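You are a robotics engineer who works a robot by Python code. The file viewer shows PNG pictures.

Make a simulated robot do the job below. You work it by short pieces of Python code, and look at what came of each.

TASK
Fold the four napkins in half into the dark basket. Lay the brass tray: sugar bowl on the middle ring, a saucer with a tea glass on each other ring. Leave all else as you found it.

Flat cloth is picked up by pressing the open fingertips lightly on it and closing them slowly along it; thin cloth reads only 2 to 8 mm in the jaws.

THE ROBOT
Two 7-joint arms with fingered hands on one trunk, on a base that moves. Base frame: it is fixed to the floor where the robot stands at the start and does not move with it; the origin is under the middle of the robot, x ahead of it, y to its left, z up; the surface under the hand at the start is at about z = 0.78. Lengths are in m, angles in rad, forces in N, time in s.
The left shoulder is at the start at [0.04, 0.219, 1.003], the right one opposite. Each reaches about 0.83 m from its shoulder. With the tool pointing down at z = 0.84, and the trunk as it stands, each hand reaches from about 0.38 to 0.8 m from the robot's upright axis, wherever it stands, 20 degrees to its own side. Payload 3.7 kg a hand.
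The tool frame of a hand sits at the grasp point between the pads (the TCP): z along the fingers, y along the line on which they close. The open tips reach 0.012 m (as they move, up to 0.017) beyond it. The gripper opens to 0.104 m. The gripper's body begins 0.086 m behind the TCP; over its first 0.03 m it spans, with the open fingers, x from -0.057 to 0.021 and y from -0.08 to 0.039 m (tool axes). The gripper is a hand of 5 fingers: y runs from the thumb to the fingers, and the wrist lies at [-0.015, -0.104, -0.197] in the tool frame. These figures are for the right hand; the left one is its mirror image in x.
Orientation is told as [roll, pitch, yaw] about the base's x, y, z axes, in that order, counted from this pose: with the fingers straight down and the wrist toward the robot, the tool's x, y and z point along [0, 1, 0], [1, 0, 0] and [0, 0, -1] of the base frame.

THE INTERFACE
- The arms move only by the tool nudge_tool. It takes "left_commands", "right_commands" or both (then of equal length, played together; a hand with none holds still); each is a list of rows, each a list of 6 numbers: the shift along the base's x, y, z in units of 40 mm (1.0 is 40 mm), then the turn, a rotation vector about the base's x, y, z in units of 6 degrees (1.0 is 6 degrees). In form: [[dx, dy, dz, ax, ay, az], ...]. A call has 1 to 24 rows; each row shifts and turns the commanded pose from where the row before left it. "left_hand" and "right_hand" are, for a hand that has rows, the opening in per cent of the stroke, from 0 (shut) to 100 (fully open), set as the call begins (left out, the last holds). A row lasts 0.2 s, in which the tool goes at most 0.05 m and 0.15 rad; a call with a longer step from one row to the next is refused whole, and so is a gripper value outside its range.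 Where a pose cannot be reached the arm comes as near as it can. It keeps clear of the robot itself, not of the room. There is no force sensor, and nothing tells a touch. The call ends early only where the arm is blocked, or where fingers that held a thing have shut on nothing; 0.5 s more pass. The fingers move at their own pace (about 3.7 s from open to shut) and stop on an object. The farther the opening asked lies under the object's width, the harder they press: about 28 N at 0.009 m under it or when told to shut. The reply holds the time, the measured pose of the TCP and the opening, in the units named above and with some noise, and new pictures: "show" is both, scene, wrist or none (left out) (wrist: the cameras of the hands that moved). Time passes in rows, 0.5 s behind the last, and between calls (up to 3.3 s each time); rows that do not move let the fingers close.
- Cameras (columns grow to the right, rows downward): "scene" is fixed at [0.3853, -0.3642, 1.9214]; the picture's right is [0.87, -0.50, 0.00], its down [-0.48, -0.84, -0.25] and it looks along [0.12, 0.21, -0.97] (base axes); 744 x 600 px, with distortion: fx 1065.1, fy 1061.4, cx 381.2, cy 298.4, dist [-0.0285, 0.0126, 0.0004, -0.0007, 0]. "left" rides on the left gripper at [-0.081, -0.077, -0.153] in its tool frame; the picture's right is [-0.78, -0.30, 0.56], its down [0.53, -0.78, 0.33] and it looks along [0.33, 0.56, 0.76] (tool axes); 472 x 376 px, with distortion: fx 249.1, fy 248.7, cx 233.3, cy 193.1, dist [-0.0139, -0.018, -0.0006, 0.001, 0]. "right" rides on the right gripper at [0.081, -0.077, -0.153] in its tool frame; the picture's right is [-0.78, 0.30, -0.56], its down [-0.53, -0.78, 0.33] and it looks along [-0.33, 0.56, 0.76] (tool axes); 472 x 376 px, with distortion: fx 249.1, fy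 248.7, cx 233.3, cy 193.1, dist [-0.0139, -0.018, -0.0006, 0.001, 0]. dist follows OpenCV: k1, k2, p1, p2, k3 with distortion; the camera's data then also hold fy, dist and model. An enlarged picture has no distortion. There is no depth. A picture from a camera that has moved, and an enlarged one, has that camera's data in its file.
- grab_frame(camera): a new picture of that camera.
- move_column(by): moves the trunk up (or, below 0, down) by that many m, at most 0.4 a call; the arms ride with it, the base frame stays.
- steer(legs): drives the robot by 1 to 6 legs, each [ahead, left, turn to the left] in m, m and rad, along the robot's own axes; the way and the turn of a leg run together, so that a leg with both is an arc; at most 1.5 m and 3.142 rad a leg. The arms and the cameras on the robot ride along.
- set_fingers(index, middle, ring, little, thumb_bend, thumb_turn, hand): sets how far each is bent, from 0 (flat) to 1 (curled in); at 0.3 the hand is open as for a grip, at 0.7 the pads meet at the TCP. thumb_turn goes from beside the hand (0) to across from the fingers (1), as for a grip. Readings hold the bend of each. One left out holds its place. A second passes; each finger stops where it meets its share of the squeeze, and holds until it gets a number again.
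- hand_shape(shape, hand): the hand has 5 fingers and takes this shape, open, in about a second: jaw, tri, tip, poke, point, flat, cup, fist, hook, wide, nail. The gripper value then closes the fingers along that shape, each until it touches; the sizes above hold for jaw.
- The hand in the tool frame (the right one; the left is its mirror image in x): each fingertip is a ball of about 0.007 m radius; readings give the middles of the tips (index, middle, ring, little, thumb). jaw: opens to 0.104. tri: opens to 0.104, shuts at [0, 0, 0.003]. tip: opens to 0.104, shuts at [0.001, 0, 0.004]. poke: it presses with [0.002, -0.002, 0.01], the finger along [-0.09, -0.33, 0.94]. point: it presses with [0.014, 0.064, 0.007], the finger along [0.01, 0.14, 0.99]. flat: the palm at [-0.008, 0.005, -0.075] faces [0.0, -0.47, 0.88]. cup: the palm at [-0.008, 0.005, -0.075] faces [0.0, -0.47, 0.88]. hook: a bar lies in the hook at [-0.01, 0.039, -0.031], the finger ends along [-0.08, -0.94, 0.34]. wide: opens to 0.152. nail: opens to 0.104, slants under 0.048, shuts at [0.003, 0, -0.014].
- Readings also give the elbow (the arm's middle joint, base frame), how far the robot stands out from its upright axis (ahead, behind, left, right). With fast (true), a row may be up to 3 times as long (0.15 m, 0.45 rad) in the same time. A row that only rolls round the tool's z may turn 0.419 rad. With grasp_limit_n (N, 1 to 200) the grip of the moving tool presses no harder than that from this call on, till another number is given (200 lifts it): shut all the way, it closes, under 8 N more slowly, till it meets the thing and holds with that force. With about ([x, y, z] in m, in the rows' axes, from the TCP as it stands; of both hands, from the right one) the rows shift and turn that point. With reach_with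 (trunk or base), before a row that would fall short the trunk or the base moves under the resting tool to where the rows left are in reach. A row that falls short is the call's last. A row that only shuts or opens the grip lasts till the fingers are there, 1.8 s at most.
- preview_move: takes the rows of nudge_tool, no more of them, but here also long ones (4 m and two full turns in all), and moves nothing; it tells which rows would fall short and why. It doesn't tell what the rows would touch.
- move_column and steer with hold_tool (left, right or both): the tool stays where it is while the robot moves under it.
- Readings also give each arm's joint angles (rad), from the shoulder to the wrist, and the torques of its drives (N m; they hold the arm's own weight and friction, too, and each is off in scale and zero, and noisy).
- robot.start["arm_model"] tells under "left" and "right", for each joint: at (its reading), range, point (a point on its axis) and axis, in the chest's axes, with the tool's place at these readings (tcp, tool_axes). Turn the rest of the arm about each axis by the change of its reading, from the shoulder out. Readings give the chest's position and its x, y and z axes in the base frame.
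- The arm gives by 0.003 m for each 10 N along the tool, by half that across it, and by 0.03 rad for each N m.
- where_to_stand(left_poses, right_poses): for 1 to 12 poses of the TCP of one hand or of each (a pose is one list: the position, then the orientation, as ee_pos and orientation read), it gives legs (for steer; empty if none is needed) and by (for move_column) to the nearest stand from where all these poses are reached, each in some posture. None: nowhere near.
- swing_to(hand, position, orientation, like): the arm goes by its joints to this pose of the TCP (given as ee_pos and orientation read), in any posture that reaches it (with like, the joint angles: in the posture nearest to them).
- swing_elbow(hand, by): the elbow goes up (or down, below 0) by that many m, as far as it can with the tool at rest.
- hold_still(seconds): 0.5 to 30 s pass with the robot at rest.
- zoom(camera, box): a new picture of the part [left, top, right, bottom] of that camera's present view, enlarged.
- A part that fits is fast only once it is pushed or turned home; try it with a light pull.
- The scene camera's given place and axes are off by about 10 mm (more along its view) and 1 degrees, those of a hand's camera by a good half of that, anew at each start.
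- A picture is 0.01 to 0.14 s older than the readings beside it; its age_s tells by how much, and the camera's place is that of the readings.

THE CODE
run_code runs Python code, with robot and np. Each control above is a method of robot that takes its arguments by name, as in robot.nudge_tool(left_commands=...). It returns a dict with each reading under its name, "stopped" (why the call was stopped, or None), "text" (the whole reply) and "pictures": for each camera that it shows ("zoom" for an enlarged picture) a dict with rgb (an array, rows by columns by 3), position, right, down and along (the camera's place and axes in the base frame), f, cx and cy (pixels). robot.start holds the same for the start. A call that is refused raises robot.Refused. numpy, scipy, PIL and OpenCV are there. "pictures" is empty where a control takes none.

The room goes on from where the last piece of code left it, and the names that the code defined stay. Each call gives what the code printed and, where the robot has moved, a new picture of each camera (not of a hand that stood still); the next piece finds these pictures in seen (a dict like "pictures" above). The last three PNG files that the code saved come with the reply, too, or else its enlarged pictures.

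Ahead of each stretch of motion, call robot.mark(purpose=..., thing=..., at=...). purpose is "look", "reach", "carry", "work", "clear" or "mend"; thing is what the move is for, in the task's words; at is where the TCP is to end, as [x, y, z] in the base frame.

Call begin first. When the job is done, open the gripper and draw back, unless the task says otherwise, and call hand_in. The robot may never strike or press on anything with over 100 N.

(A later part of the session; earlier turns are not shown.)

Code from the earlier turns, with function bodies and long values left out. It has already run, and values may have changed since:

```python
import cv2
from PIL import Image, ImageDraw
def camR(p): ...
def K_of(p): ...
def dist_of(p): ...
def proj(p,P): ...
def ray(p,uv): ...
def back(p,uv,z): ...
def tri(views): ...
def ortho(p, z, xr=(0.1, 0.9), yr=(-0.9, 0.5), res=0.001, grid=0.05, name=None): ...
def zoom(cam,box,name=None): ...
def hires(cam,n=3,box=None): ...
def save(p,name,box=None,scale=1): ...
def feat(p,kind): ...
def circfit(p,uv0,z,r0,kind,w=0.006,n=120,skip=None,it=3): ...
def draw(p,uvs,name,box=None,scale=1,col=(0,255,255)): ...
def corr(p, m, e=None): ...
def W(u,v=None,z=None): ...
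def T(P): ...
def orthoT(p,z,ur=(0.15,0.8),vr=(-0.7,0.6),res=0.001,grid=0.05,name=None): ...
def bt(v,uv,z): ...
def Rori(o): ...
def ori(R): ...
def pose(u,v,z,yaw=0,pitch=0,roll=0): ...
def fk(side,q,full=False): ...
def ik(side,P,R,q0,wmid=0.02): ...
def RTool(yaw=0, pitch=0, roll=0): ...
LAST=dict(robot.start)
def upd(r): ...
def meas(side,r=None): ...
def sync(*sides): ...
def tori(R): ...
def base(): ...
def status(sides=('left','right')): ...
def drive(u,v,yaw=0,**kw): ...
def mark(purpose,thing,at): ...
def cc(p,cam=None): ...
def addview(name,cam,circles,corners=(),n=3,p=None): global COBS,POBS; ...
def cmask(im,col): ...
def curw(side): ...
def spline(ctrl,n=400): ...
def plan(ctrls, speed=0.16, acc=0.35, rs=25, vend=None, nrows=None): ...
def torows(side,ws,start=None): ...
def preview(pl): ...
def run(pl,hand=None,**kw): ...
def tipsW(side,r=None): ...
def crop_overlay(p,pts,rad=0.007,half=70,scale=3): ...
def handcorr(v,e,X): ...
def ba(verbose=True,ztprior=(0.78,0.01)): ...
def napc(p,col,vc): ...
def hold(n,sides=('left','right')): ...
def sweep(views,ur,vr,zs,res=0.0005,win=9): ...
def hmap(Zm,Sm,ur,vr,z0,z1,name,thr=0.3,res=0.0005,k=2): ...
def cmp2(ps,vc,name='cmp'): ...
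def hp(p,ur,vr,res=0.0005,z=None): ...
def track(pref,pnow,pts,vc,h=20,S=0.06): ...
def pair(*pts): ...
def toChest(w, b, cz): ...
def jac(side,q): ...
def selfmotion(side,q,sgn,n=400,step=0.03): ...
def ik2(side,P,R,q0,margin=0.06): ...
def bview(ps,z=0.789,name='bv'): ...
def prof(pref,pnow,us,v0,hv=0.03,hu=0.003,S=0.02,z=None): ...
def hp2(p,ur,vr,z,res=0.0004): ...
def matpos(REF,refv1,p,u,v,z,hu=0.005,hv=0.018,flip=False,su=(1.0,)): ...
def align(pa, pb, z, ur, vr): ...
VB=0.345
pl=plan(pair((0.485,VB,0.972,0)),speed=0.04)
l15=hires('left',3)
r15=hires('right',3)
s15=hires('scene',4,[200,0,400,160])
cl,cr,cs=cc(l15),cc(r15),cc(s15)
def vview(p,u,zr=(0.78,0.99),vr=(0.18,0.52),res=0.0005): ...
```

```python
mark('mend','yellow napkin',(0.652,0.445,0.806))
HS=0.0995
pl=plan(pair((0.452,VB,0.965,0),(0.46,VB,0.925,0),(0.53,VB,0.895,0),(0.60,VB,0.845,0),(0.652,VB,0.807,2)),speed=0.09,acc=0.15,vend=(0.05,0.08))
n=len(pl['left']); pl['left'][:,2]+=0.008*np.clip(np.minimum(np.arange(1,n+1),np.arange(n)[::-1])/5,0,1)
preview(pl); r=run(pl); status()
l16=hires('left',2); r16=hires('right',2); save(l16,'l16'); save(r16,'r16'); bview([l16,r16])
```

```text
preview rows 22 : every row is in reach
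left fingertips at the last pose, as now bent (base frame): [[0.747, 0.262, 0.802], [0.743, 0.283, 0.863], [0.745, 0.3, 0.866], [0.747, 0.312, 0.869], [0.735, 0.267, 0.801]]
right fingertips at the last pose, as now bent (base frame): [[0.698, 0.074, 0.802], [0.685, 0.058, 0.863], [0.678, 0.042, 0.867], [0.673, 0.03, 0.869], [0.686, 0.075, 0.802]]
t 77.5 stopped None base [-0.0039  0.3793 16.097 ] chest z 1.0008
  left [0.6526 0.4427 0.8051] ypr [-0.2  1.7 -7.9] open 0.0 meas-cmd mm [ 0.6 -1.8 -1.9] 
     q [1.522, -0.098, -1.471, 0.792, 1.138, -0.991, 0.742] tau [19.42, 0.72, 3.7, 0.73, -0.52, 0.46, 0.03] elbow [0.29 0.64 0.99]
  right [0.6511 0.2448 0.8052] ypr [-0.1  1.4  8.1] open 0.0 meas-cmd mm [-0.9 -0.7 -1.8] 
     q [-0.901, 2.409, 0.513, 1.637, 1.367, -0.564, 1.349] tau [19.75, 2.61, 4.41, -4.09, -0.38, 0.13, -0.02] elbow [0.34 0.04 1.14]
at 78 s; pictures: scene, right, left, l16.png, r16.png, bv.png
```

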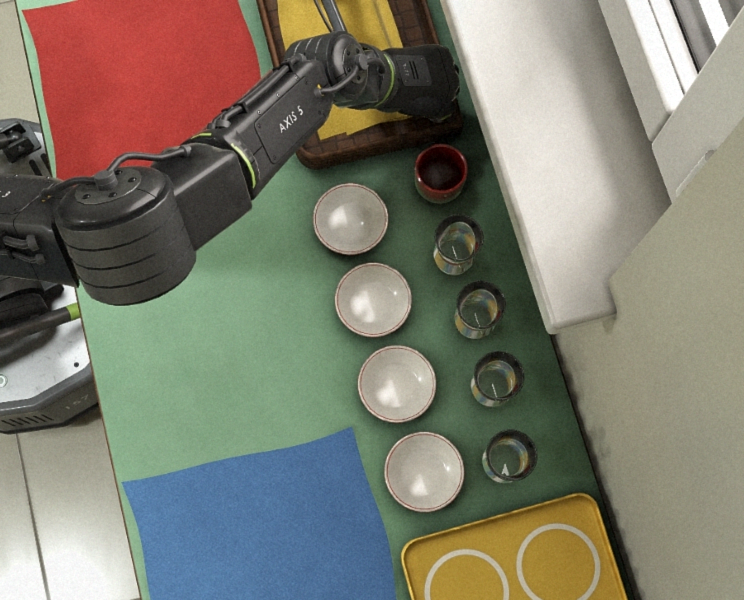

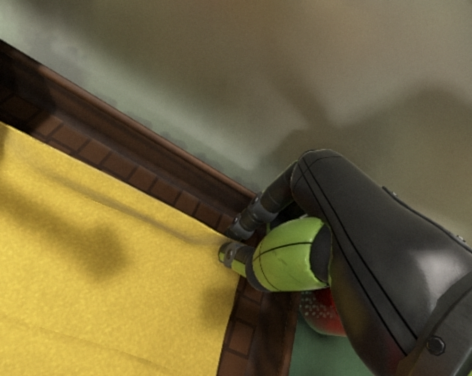

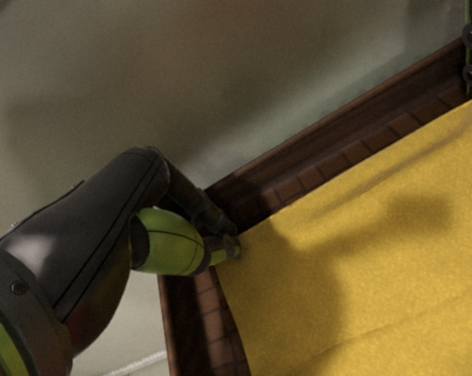

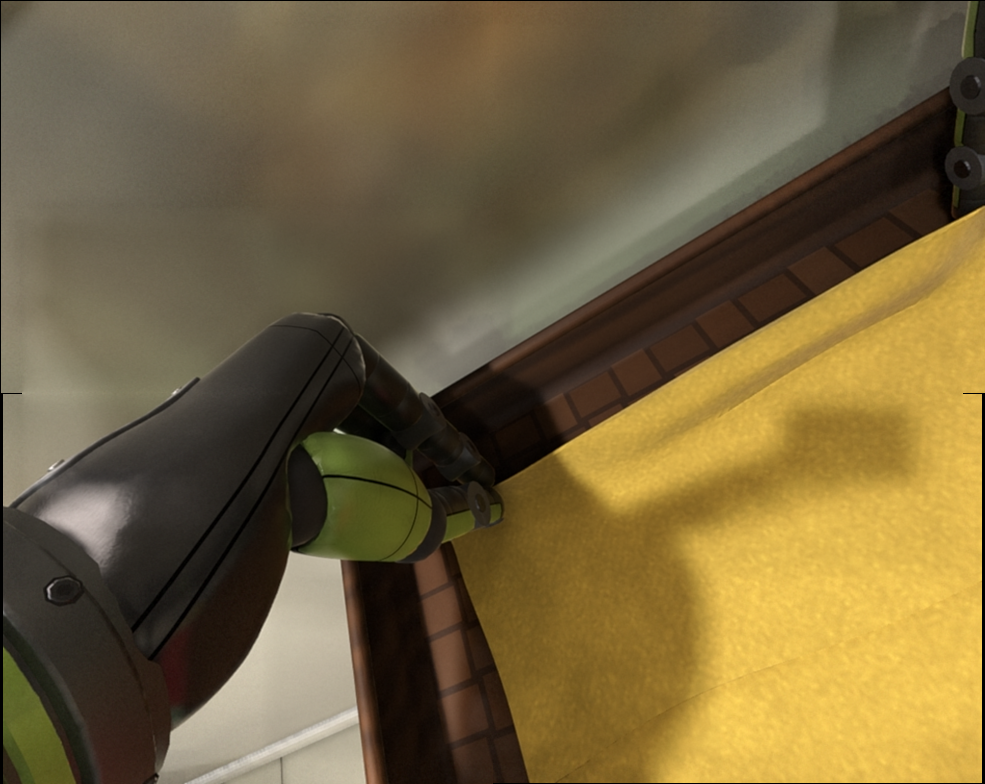

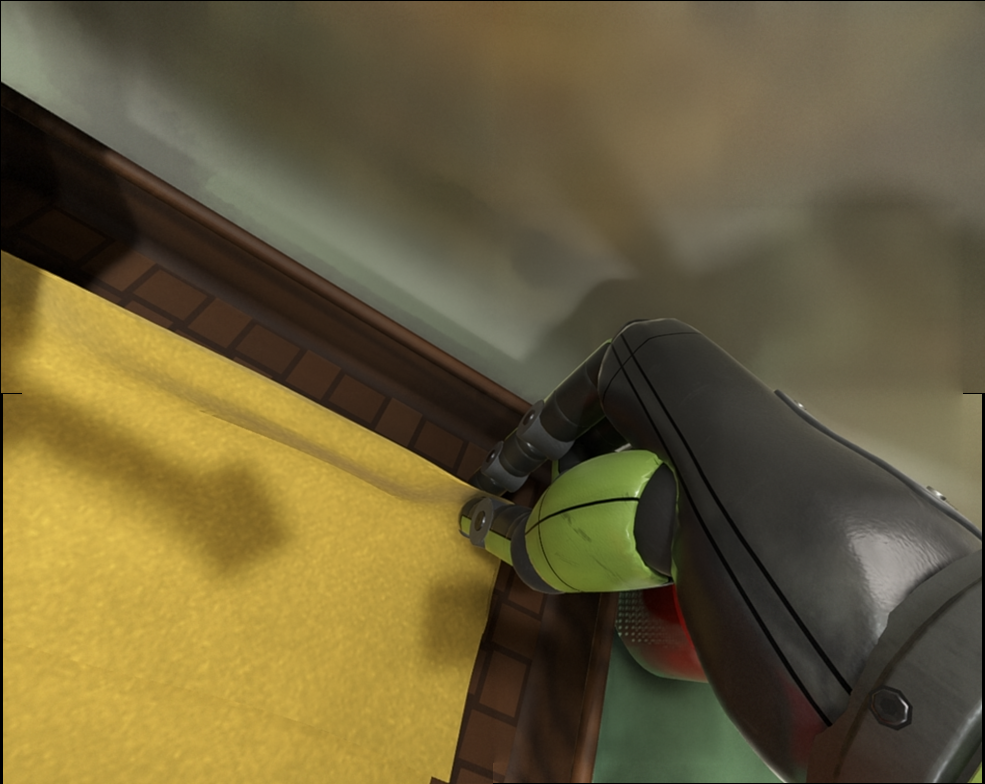

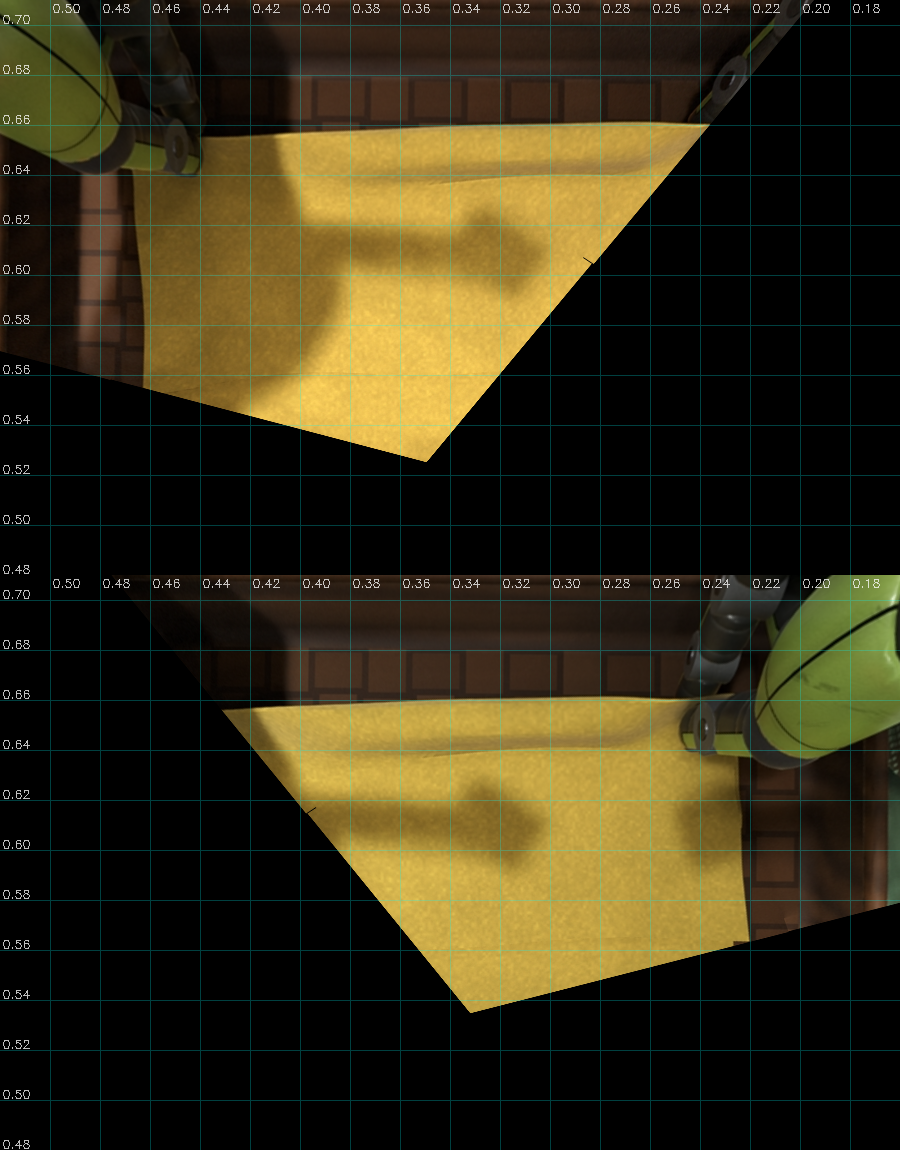

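```python
s16=hires('scene',4,[250,0,470,170]); save(s16,'s16'); bview([s16],z=0.788)
```

```text
at 78 s; pictures: s16.png, bv.png
```

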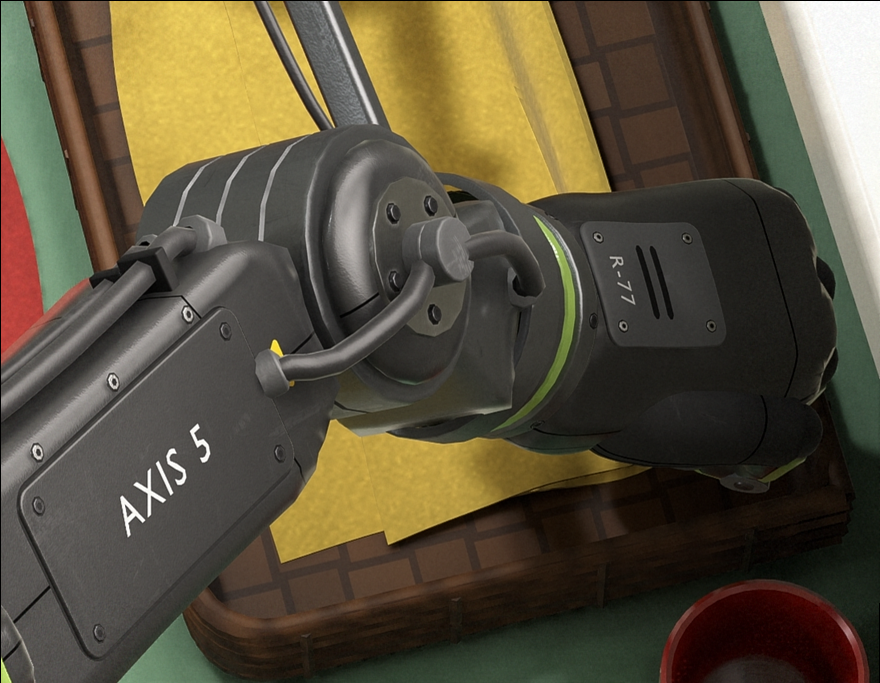

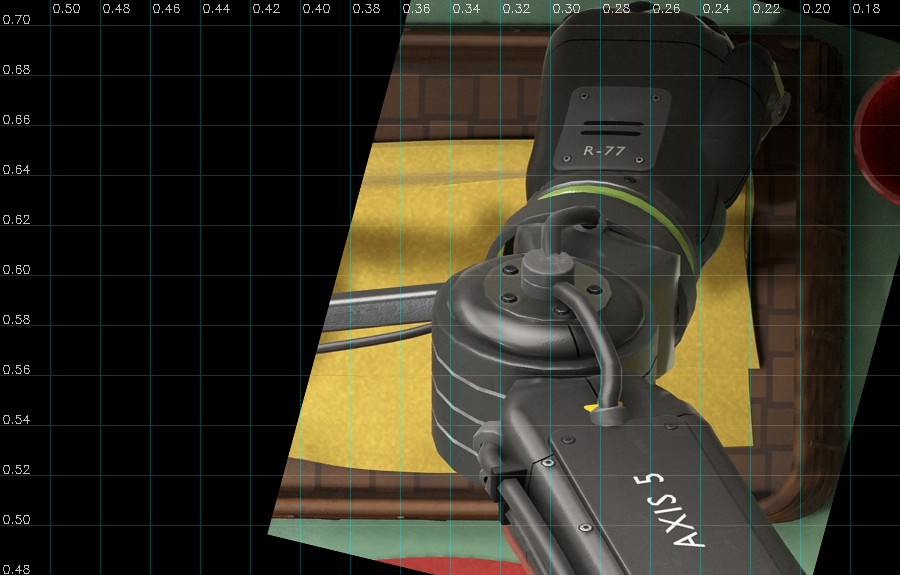

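```python
mark('work','yellow napkin',(0.565,0.44,0.799))
r=run(plan(pair((0.649,VB,0.808,2)),nrows=3),hand=18)
HS=0.096
pl=plan(pair((0.647,VB,0.84,2),(0.592,VB,0.835,2),(0.591,VB,0.799,2)),speed=0.09,vend=(0.025,0.008))
r=run(pl); status(); print(LAST['left_fingertips'],LAST['right_fingertips'],sep='\n')
l17=hires('left',2); r17=hires('right',2); save(l17,'l17'); save(r17,'r17'); bview([l17,r17])
```

```text
t 81.5 stopped None base [-0.0039  0.3793 16.097 ] chest z 1.0018
  left [0.5911 0.4399 0.7982] ypr [-0.2  1.7 -7.9] open 0.0218 meas-cmd mm [ 0.1 -1.1 -0.8] 
     q [1.513, 0.089, -1.525, 1.243, 1.021, -1.079, 1.035] tau [17.35, -0.84, 5.56, 0.55, -0.31, 0.46, -0.02] elbow [0.28 0.69 0.98]
  right [0.5897 0.2481 0.7985] ypr [-0.1  1.4  8.2] open 0.0209 meas-cmd mm [-1.3 -0.9 -0.5] 
     q [-0.81, 2.327, 0.476, 1.906, 1.115, -0.654, 1.613] tau [15.4, 3.73, 4.34, -2.26, -0.34, 0.17, 0.02] elbow [0.32 0.01 1.14]
[[-0.0002, 0.016, 0.0039], [0.0087, -0.0046, -0.0465], [0.0255, -0.0075, -0.0557], [0.0375, -0.008, -0.0608], [-0.0005, -0.0185, 0.0032]]
[[0.0006, 0.0161, 0.0042], [-0.0082, -0.0039, -0.0468], [-0.0249, -0.0061, -0.0553], [-0.0373, -0.0084, -0.0614], [0.0003, -0.0173, 0.0029]]
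at 81 s; pictures: scene, right, left, l17.png, r17.png, bv.png
```

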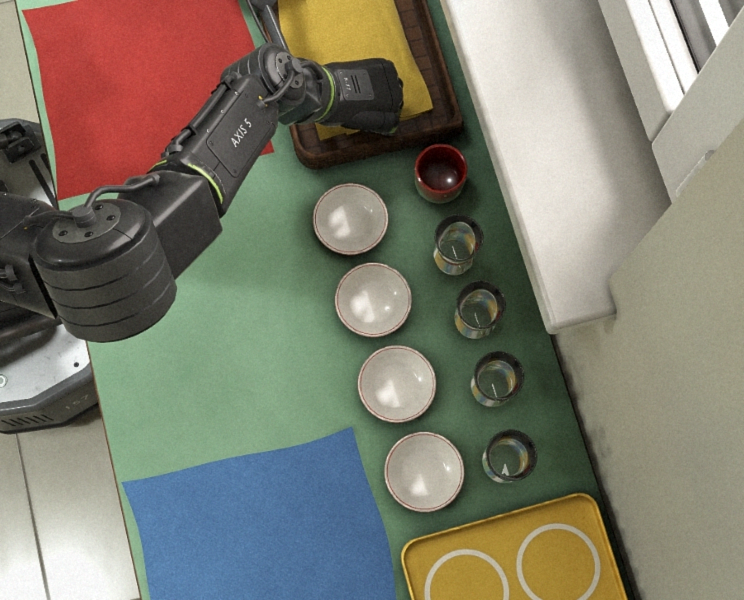

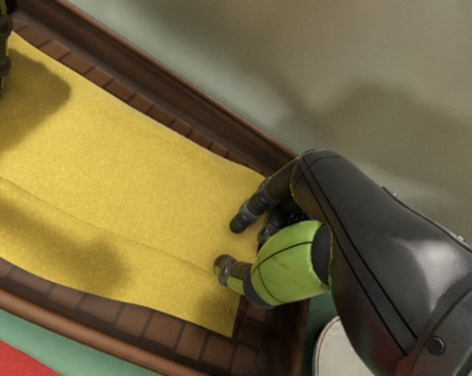

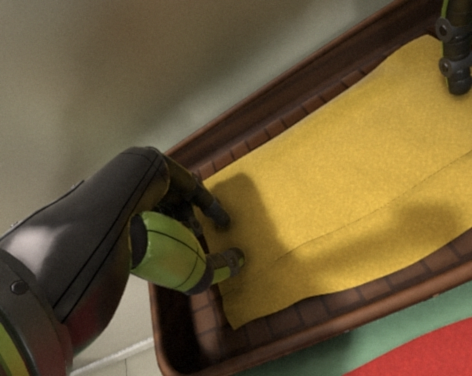

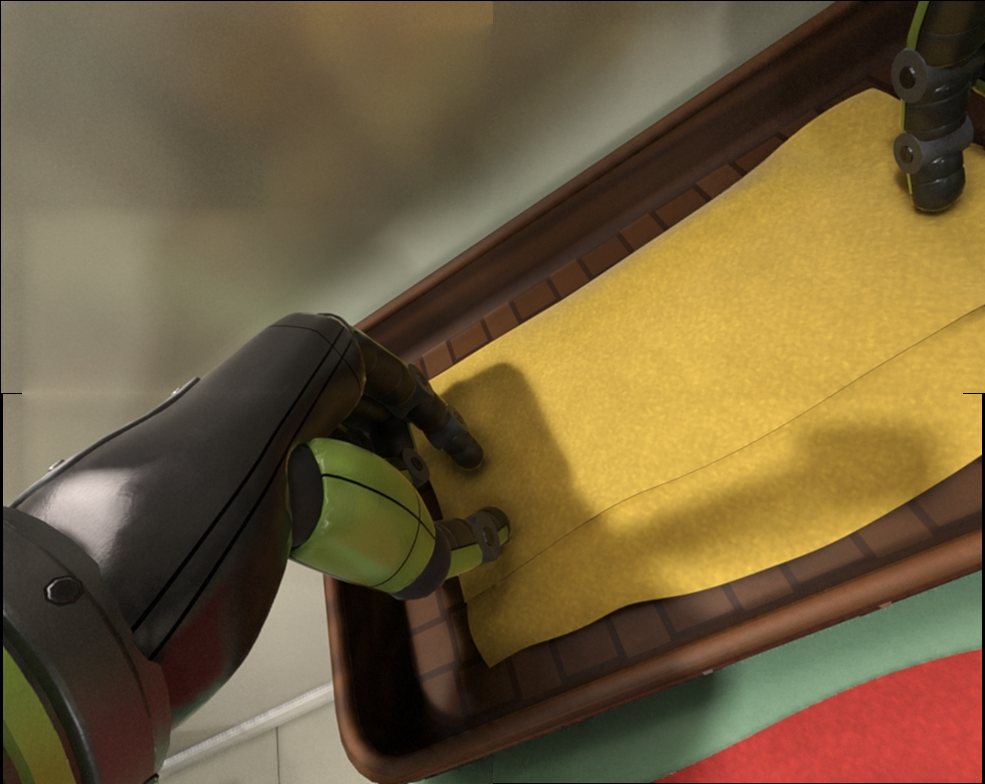

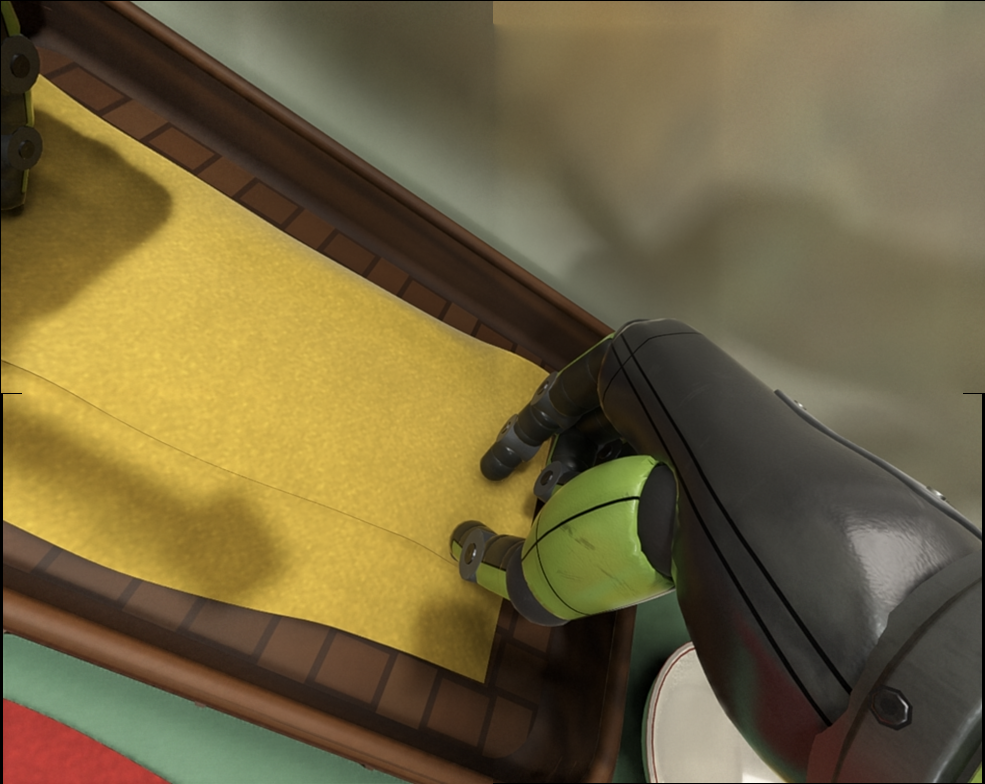

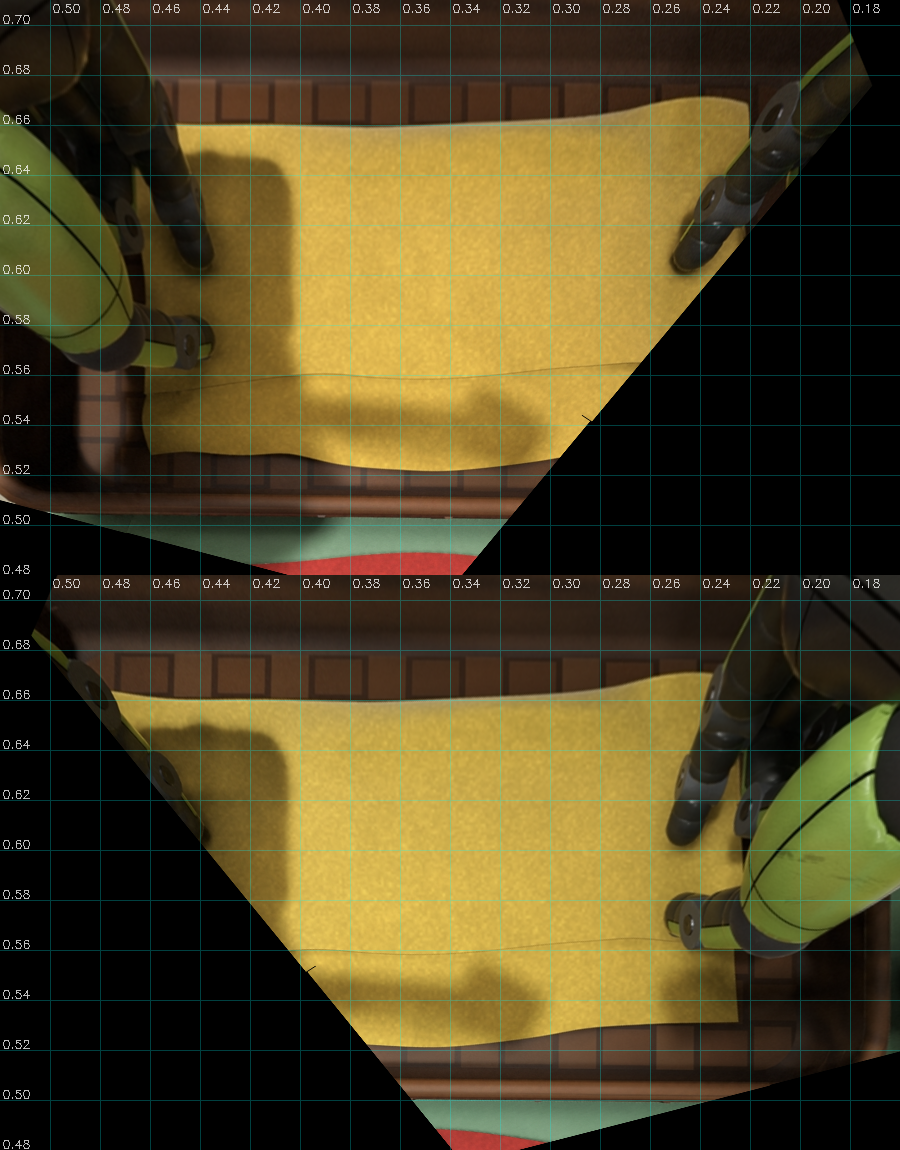

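```python
r=run(plan(pair((0.579,VB,0.799,2)),speed=0.025)); status()
l18=hires('left',2); r18=hires('right',2); bview([l18,r18])
```

```text
t 82.6 stopped None base [-0.0038  0.3793 16.097 ] chest z 1.0019
  left [0.5793 0.4403 0.7981] ypr [-0.1  1.8 -8. ] open 0.0191 meas-cmd mm [ 0.3 -0.7 -0.9] 
     q [1.524, 0.119, -1.545, 1.314, 1.012, -1.087, 1.086] tau [16.89, -0.67, 5.39, 0.12, -0.15, 0.18, -0.05] elbow [0.27 0.7  0.99]
  right [0.5788 0.2482 0.7983] ypr [-0.1  1.4  8.2] open 0.02 meas-cmd mm [-0.2 -0.8 -0.7] 
     q [-0.794, 2.307, 0.475, 1.951, 1.082, -0.677, 1.646] tau [15.1, 3.55, 3.93, -1.35, -0.23, 0.07, 0.0] elbow [0.32 0.01 1.14]
at 83 s; pictures: scene, right, left, bv.png
```

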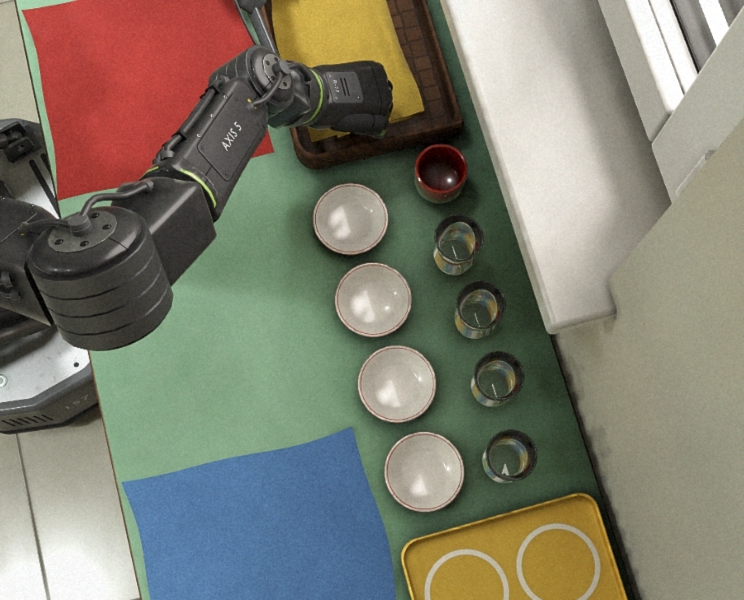

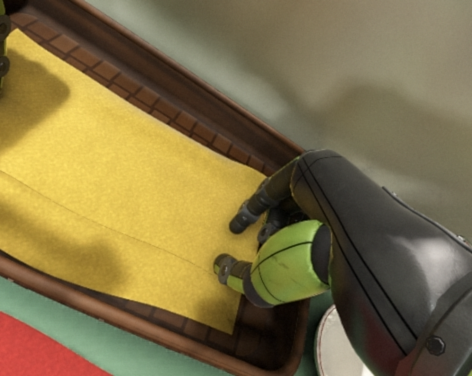

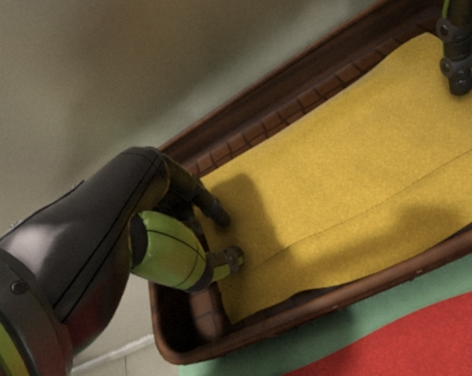

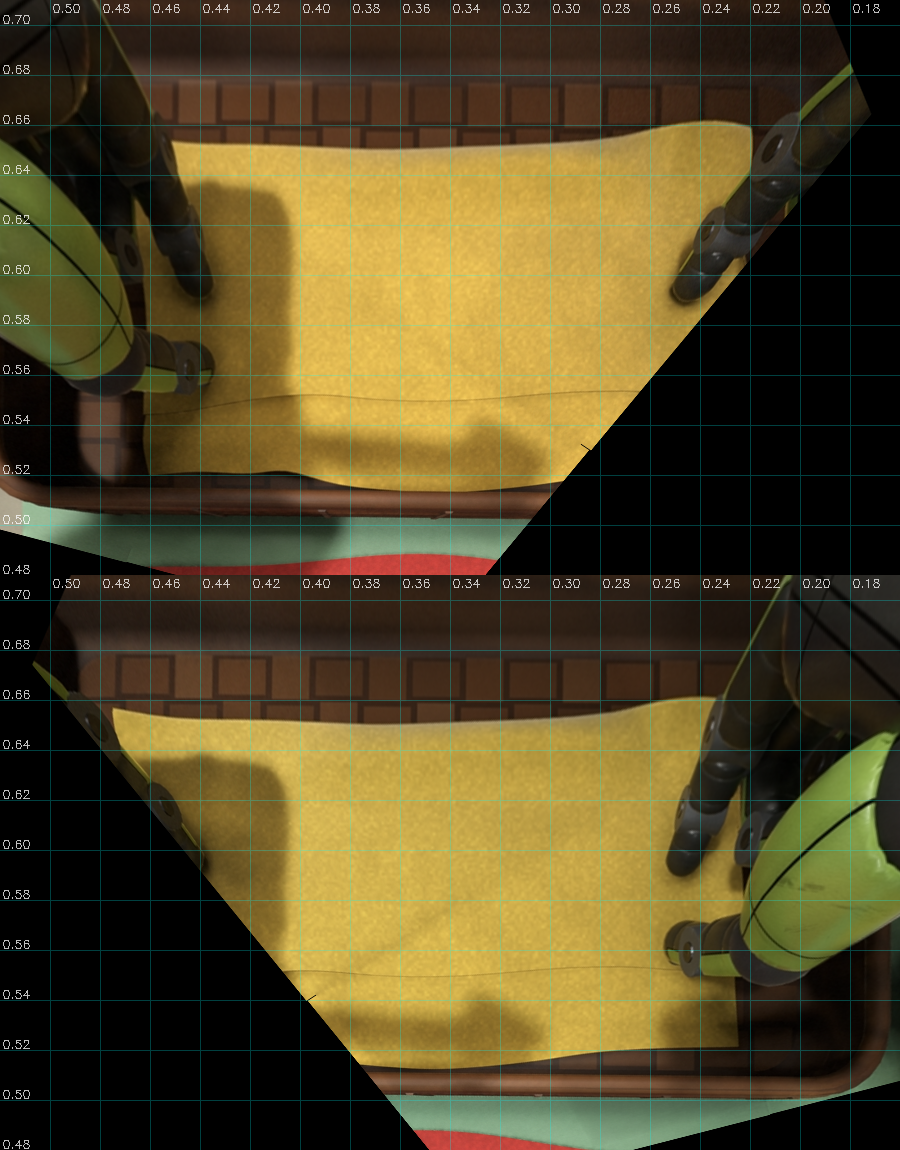

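```python
s18=hires('scene',4,[250,0,470,170]); save(s18,'s18')
l18=hires('left',3); r18=hires('right',3)
Image.fromarray(np.vstack([orthoT(cc(p),0.797,ur=(0.6,0.7),vr=(0.2,0.49),res=0.0003,grid=0.02) for p in(l18,r18,s18)])).save('bv.png')
```

```text
at 83 s; pictures: s18.png, bv.png
```

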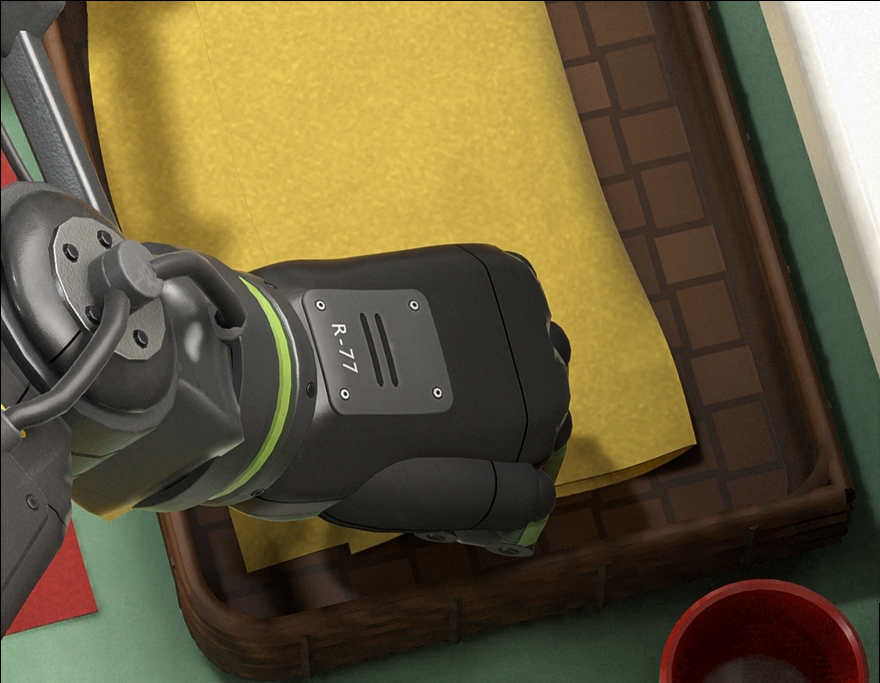

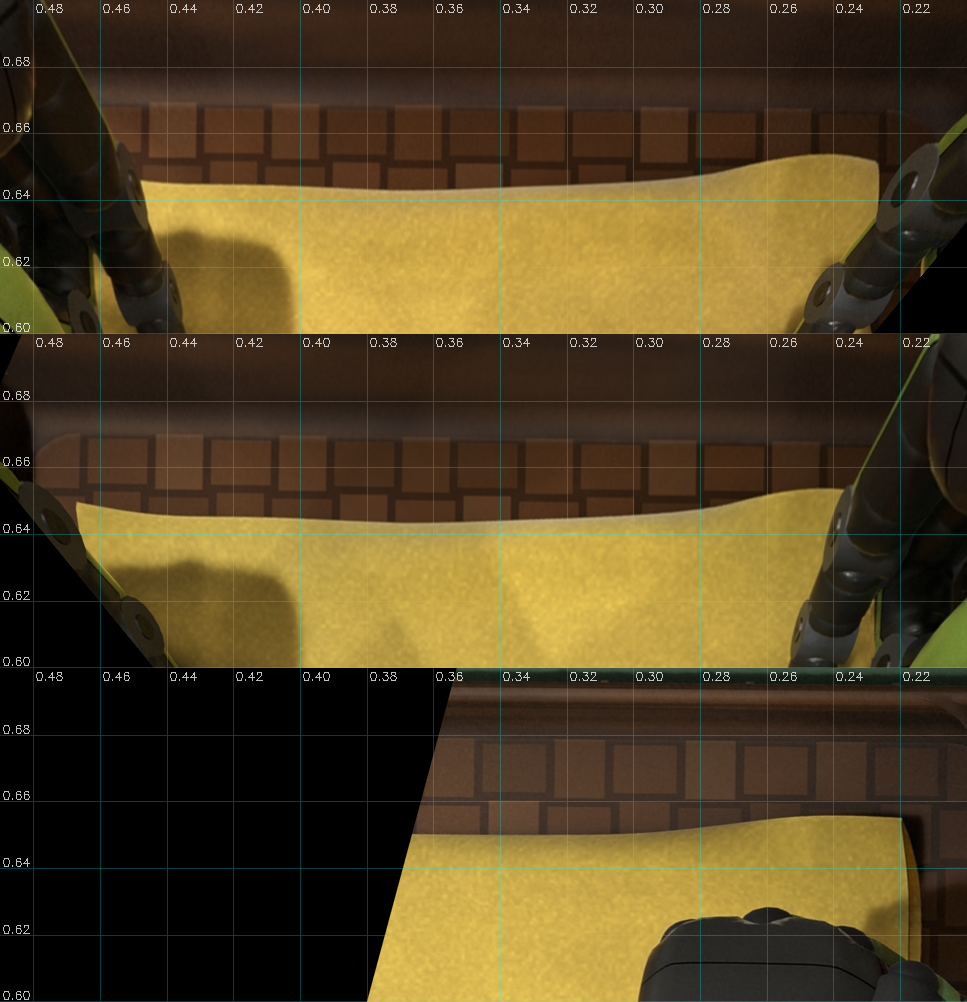

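```python
mark('mend','yellow napkin',(0.574,0.441,0.798))
r=run(plan(pair((0.597,VB,0.799,2)),speed=0.03))
r=run(plan(pair((0.597,VB,0.813,2),(0.551,VB,0.813,1),(0.551,VB,0.806,1)),speed=0.06),hand=None)
status()
r=run(plan(pair((0.551,VB,0.8055,1)),nrows=3),hand=0); status(); print(LAST['left_fingertips'],LAST['right_fingertips'],sep='\n')
l19=hires('left',2); r19=hires('right',2); bview([l19,r19])
```

```text
t 85.8 stopped None base [-0.0038  0.3793 16.097 ] chest z 1.0023
  left [0.5513 0.4398 0.8036] ypr [-0.1  0.7 -8.1] open 0.0185 meas-cmd mm [ 0.3 -1.2 -2.4] 
     q [1.538, 0.169, -1.545, 1.449, 1.011, -1.145, 1.161] tau [18.0, -0.81, 6.32, 0.22, -0.31, 0.25, 0.02] elbow [0.27 0.72 0.99]
  right [0.5503 0.2482 0.8039] ypr [-0.1  0.8  8.3] open 0.0198 meas-cmd mm [-0.7 -0.8 -2.1] 
     q [-0.731, 2.269, 0.457, 2.059, 1.061, -0.733, 1.682] tau [15.54, 3.85, 4.72, -1.82, -0.65, 0.18, 0.0] elbow [ 0.31 -0.01  1.15]
t 87.9 stopped None base [-0.0038  0.3793 16.097 ] chest z 1.0023
  left [0.5515 0.4395 0.804 ] ypr [-0.1  0.7 -8. ] open 0.0 meas-cmd mm [ 0.5 -1.5 -1.5] 
     q [1.538, 0.168, -1.545, 1.449, 1.012, -1.147, 1.159] tau [17.42, -0.42, 5.83, 0.32, -0.43, 0.43, 0.01] elbow [0.27 0.72 0.99]
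  right [0.5503 0.2478 0.8041] ypr [-0.1  0.8  8.3] open 0.0 meas-cmd mm [-0.7 -1.2 -1.4] 
     q [-0.73, 2.267, 0.457, 2.059, 1.061, -0.731, 1.681] tau [15.17, 3.91, 5.0, -2.16, -0.53, 0.19, 0.05] elbow [ 0.31 -0.01  1.15]
[[-0.0018, 0.0055, 0.0041], [0.0095, -0.0034, -0.053], [0.0241, -0.0074, -0.0621], [0.0361, -0.0069, -0.0666], [0.0, -0.0048, 0.0034]]
[[0.0022, 0.0063, 0.0035], [-0.008, -0.0043, -0.0534], [-0.0241, -0.0057, -0.0623], [-0.0361, -0.0069, -0.0668], [0.0, -0.0062, 0.0038]]
at 88 s; pictures: scene, right, left, bv.png
```

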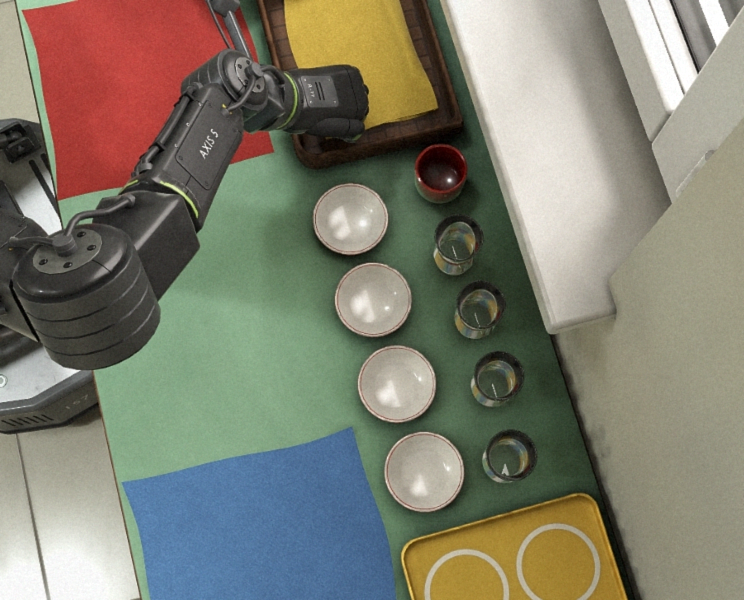

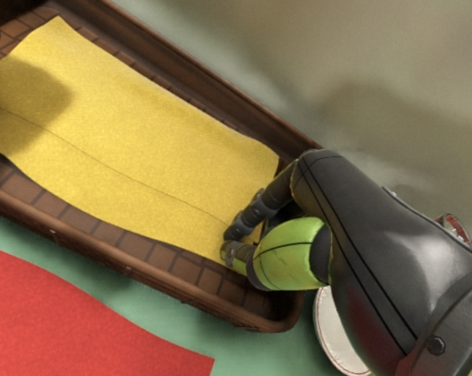

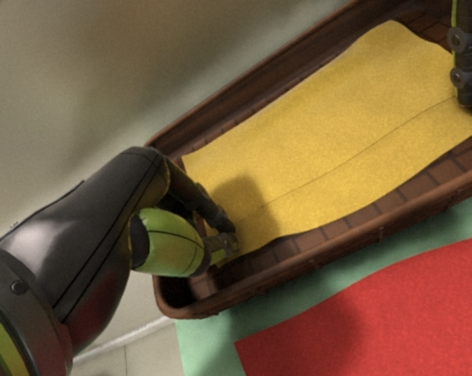

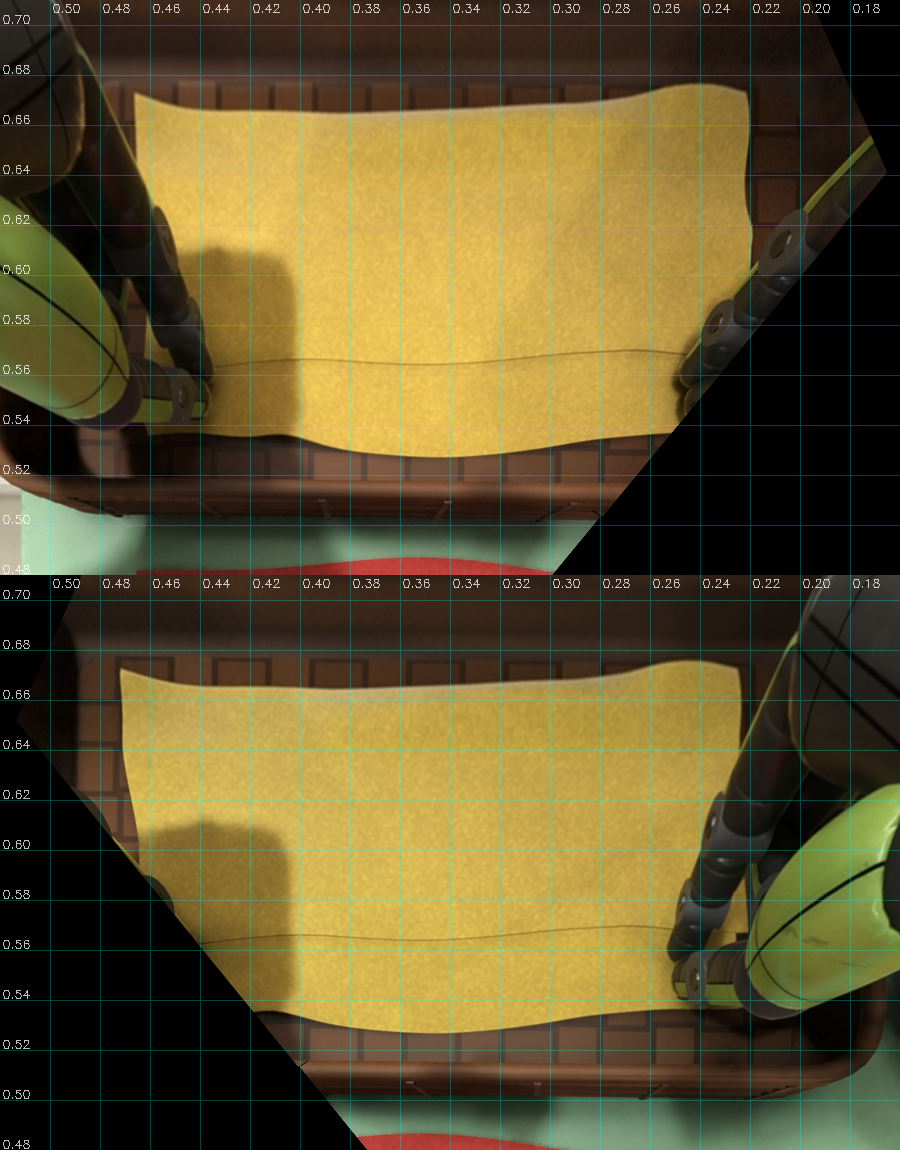

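```python
status()
```

```text
t 87.9 stopped None base [-0.0038  0.3793 16.097 ] chest z 1.0023
  left [0.5515 0.4395 0.804 ] ypr [-0.1  0.7 -8. ] open 0.0 meas-cmd mm [ 0.5 -1.5 -1.5] 
     q [1.538, 0.168, -1.545, 1.449, 1.012, -1.147, 1.159] tau [17.42, -0.42, 5.83, 0.32, -0.43, 0.43, 0.01] elbow [0.27 0.72 0.99]
  right [0.5503 0.2478 0.8041] ypr [-0.1  0.8  8.3] open 0.0 meas-cmd mm [-0.7 -1.2 -1.4] 
     q [-0.73, 2.267, 0.457, 2.059, 1.061, -0.731, 1.681] tau [15.17, 3.91, 5.0, -2.16, -0.53, 0.19, 0.05] elbow [ 0.31 -0.01  1.15]
at 88 s; pictures: none, as the robot has not moved
```

```python
pS=hires('scene',5,box=None) if False else None
pl_=hires('left',3); pr_=hires('right',3)
save(pl_,'L'); save(pr_,'R')
bview([pl_,pr_],0.789)
print(T(tipsW('left')).round(4)); print(T(tipsW('right')).round(4))
```

```text
[[0.557  0.4372 0.8003]
 [0.5475 0.4563 0.8551]
 [0.5434 0.4721 0.862 ]
 [0.5439 0.4846 0.8648]
 [0.5467 0.4391 0.8006]]
[[0.5566 0.2505 0.801 ]
 [0.5453 0.2322 0.8557]
 [0.5437 0.215  0.8622]
 [0.5425 0.2024 0.8649]
 [0.5442 0.2484 0.8003]]
at 88 s; pictures: L.png, R.png, bv.png
```

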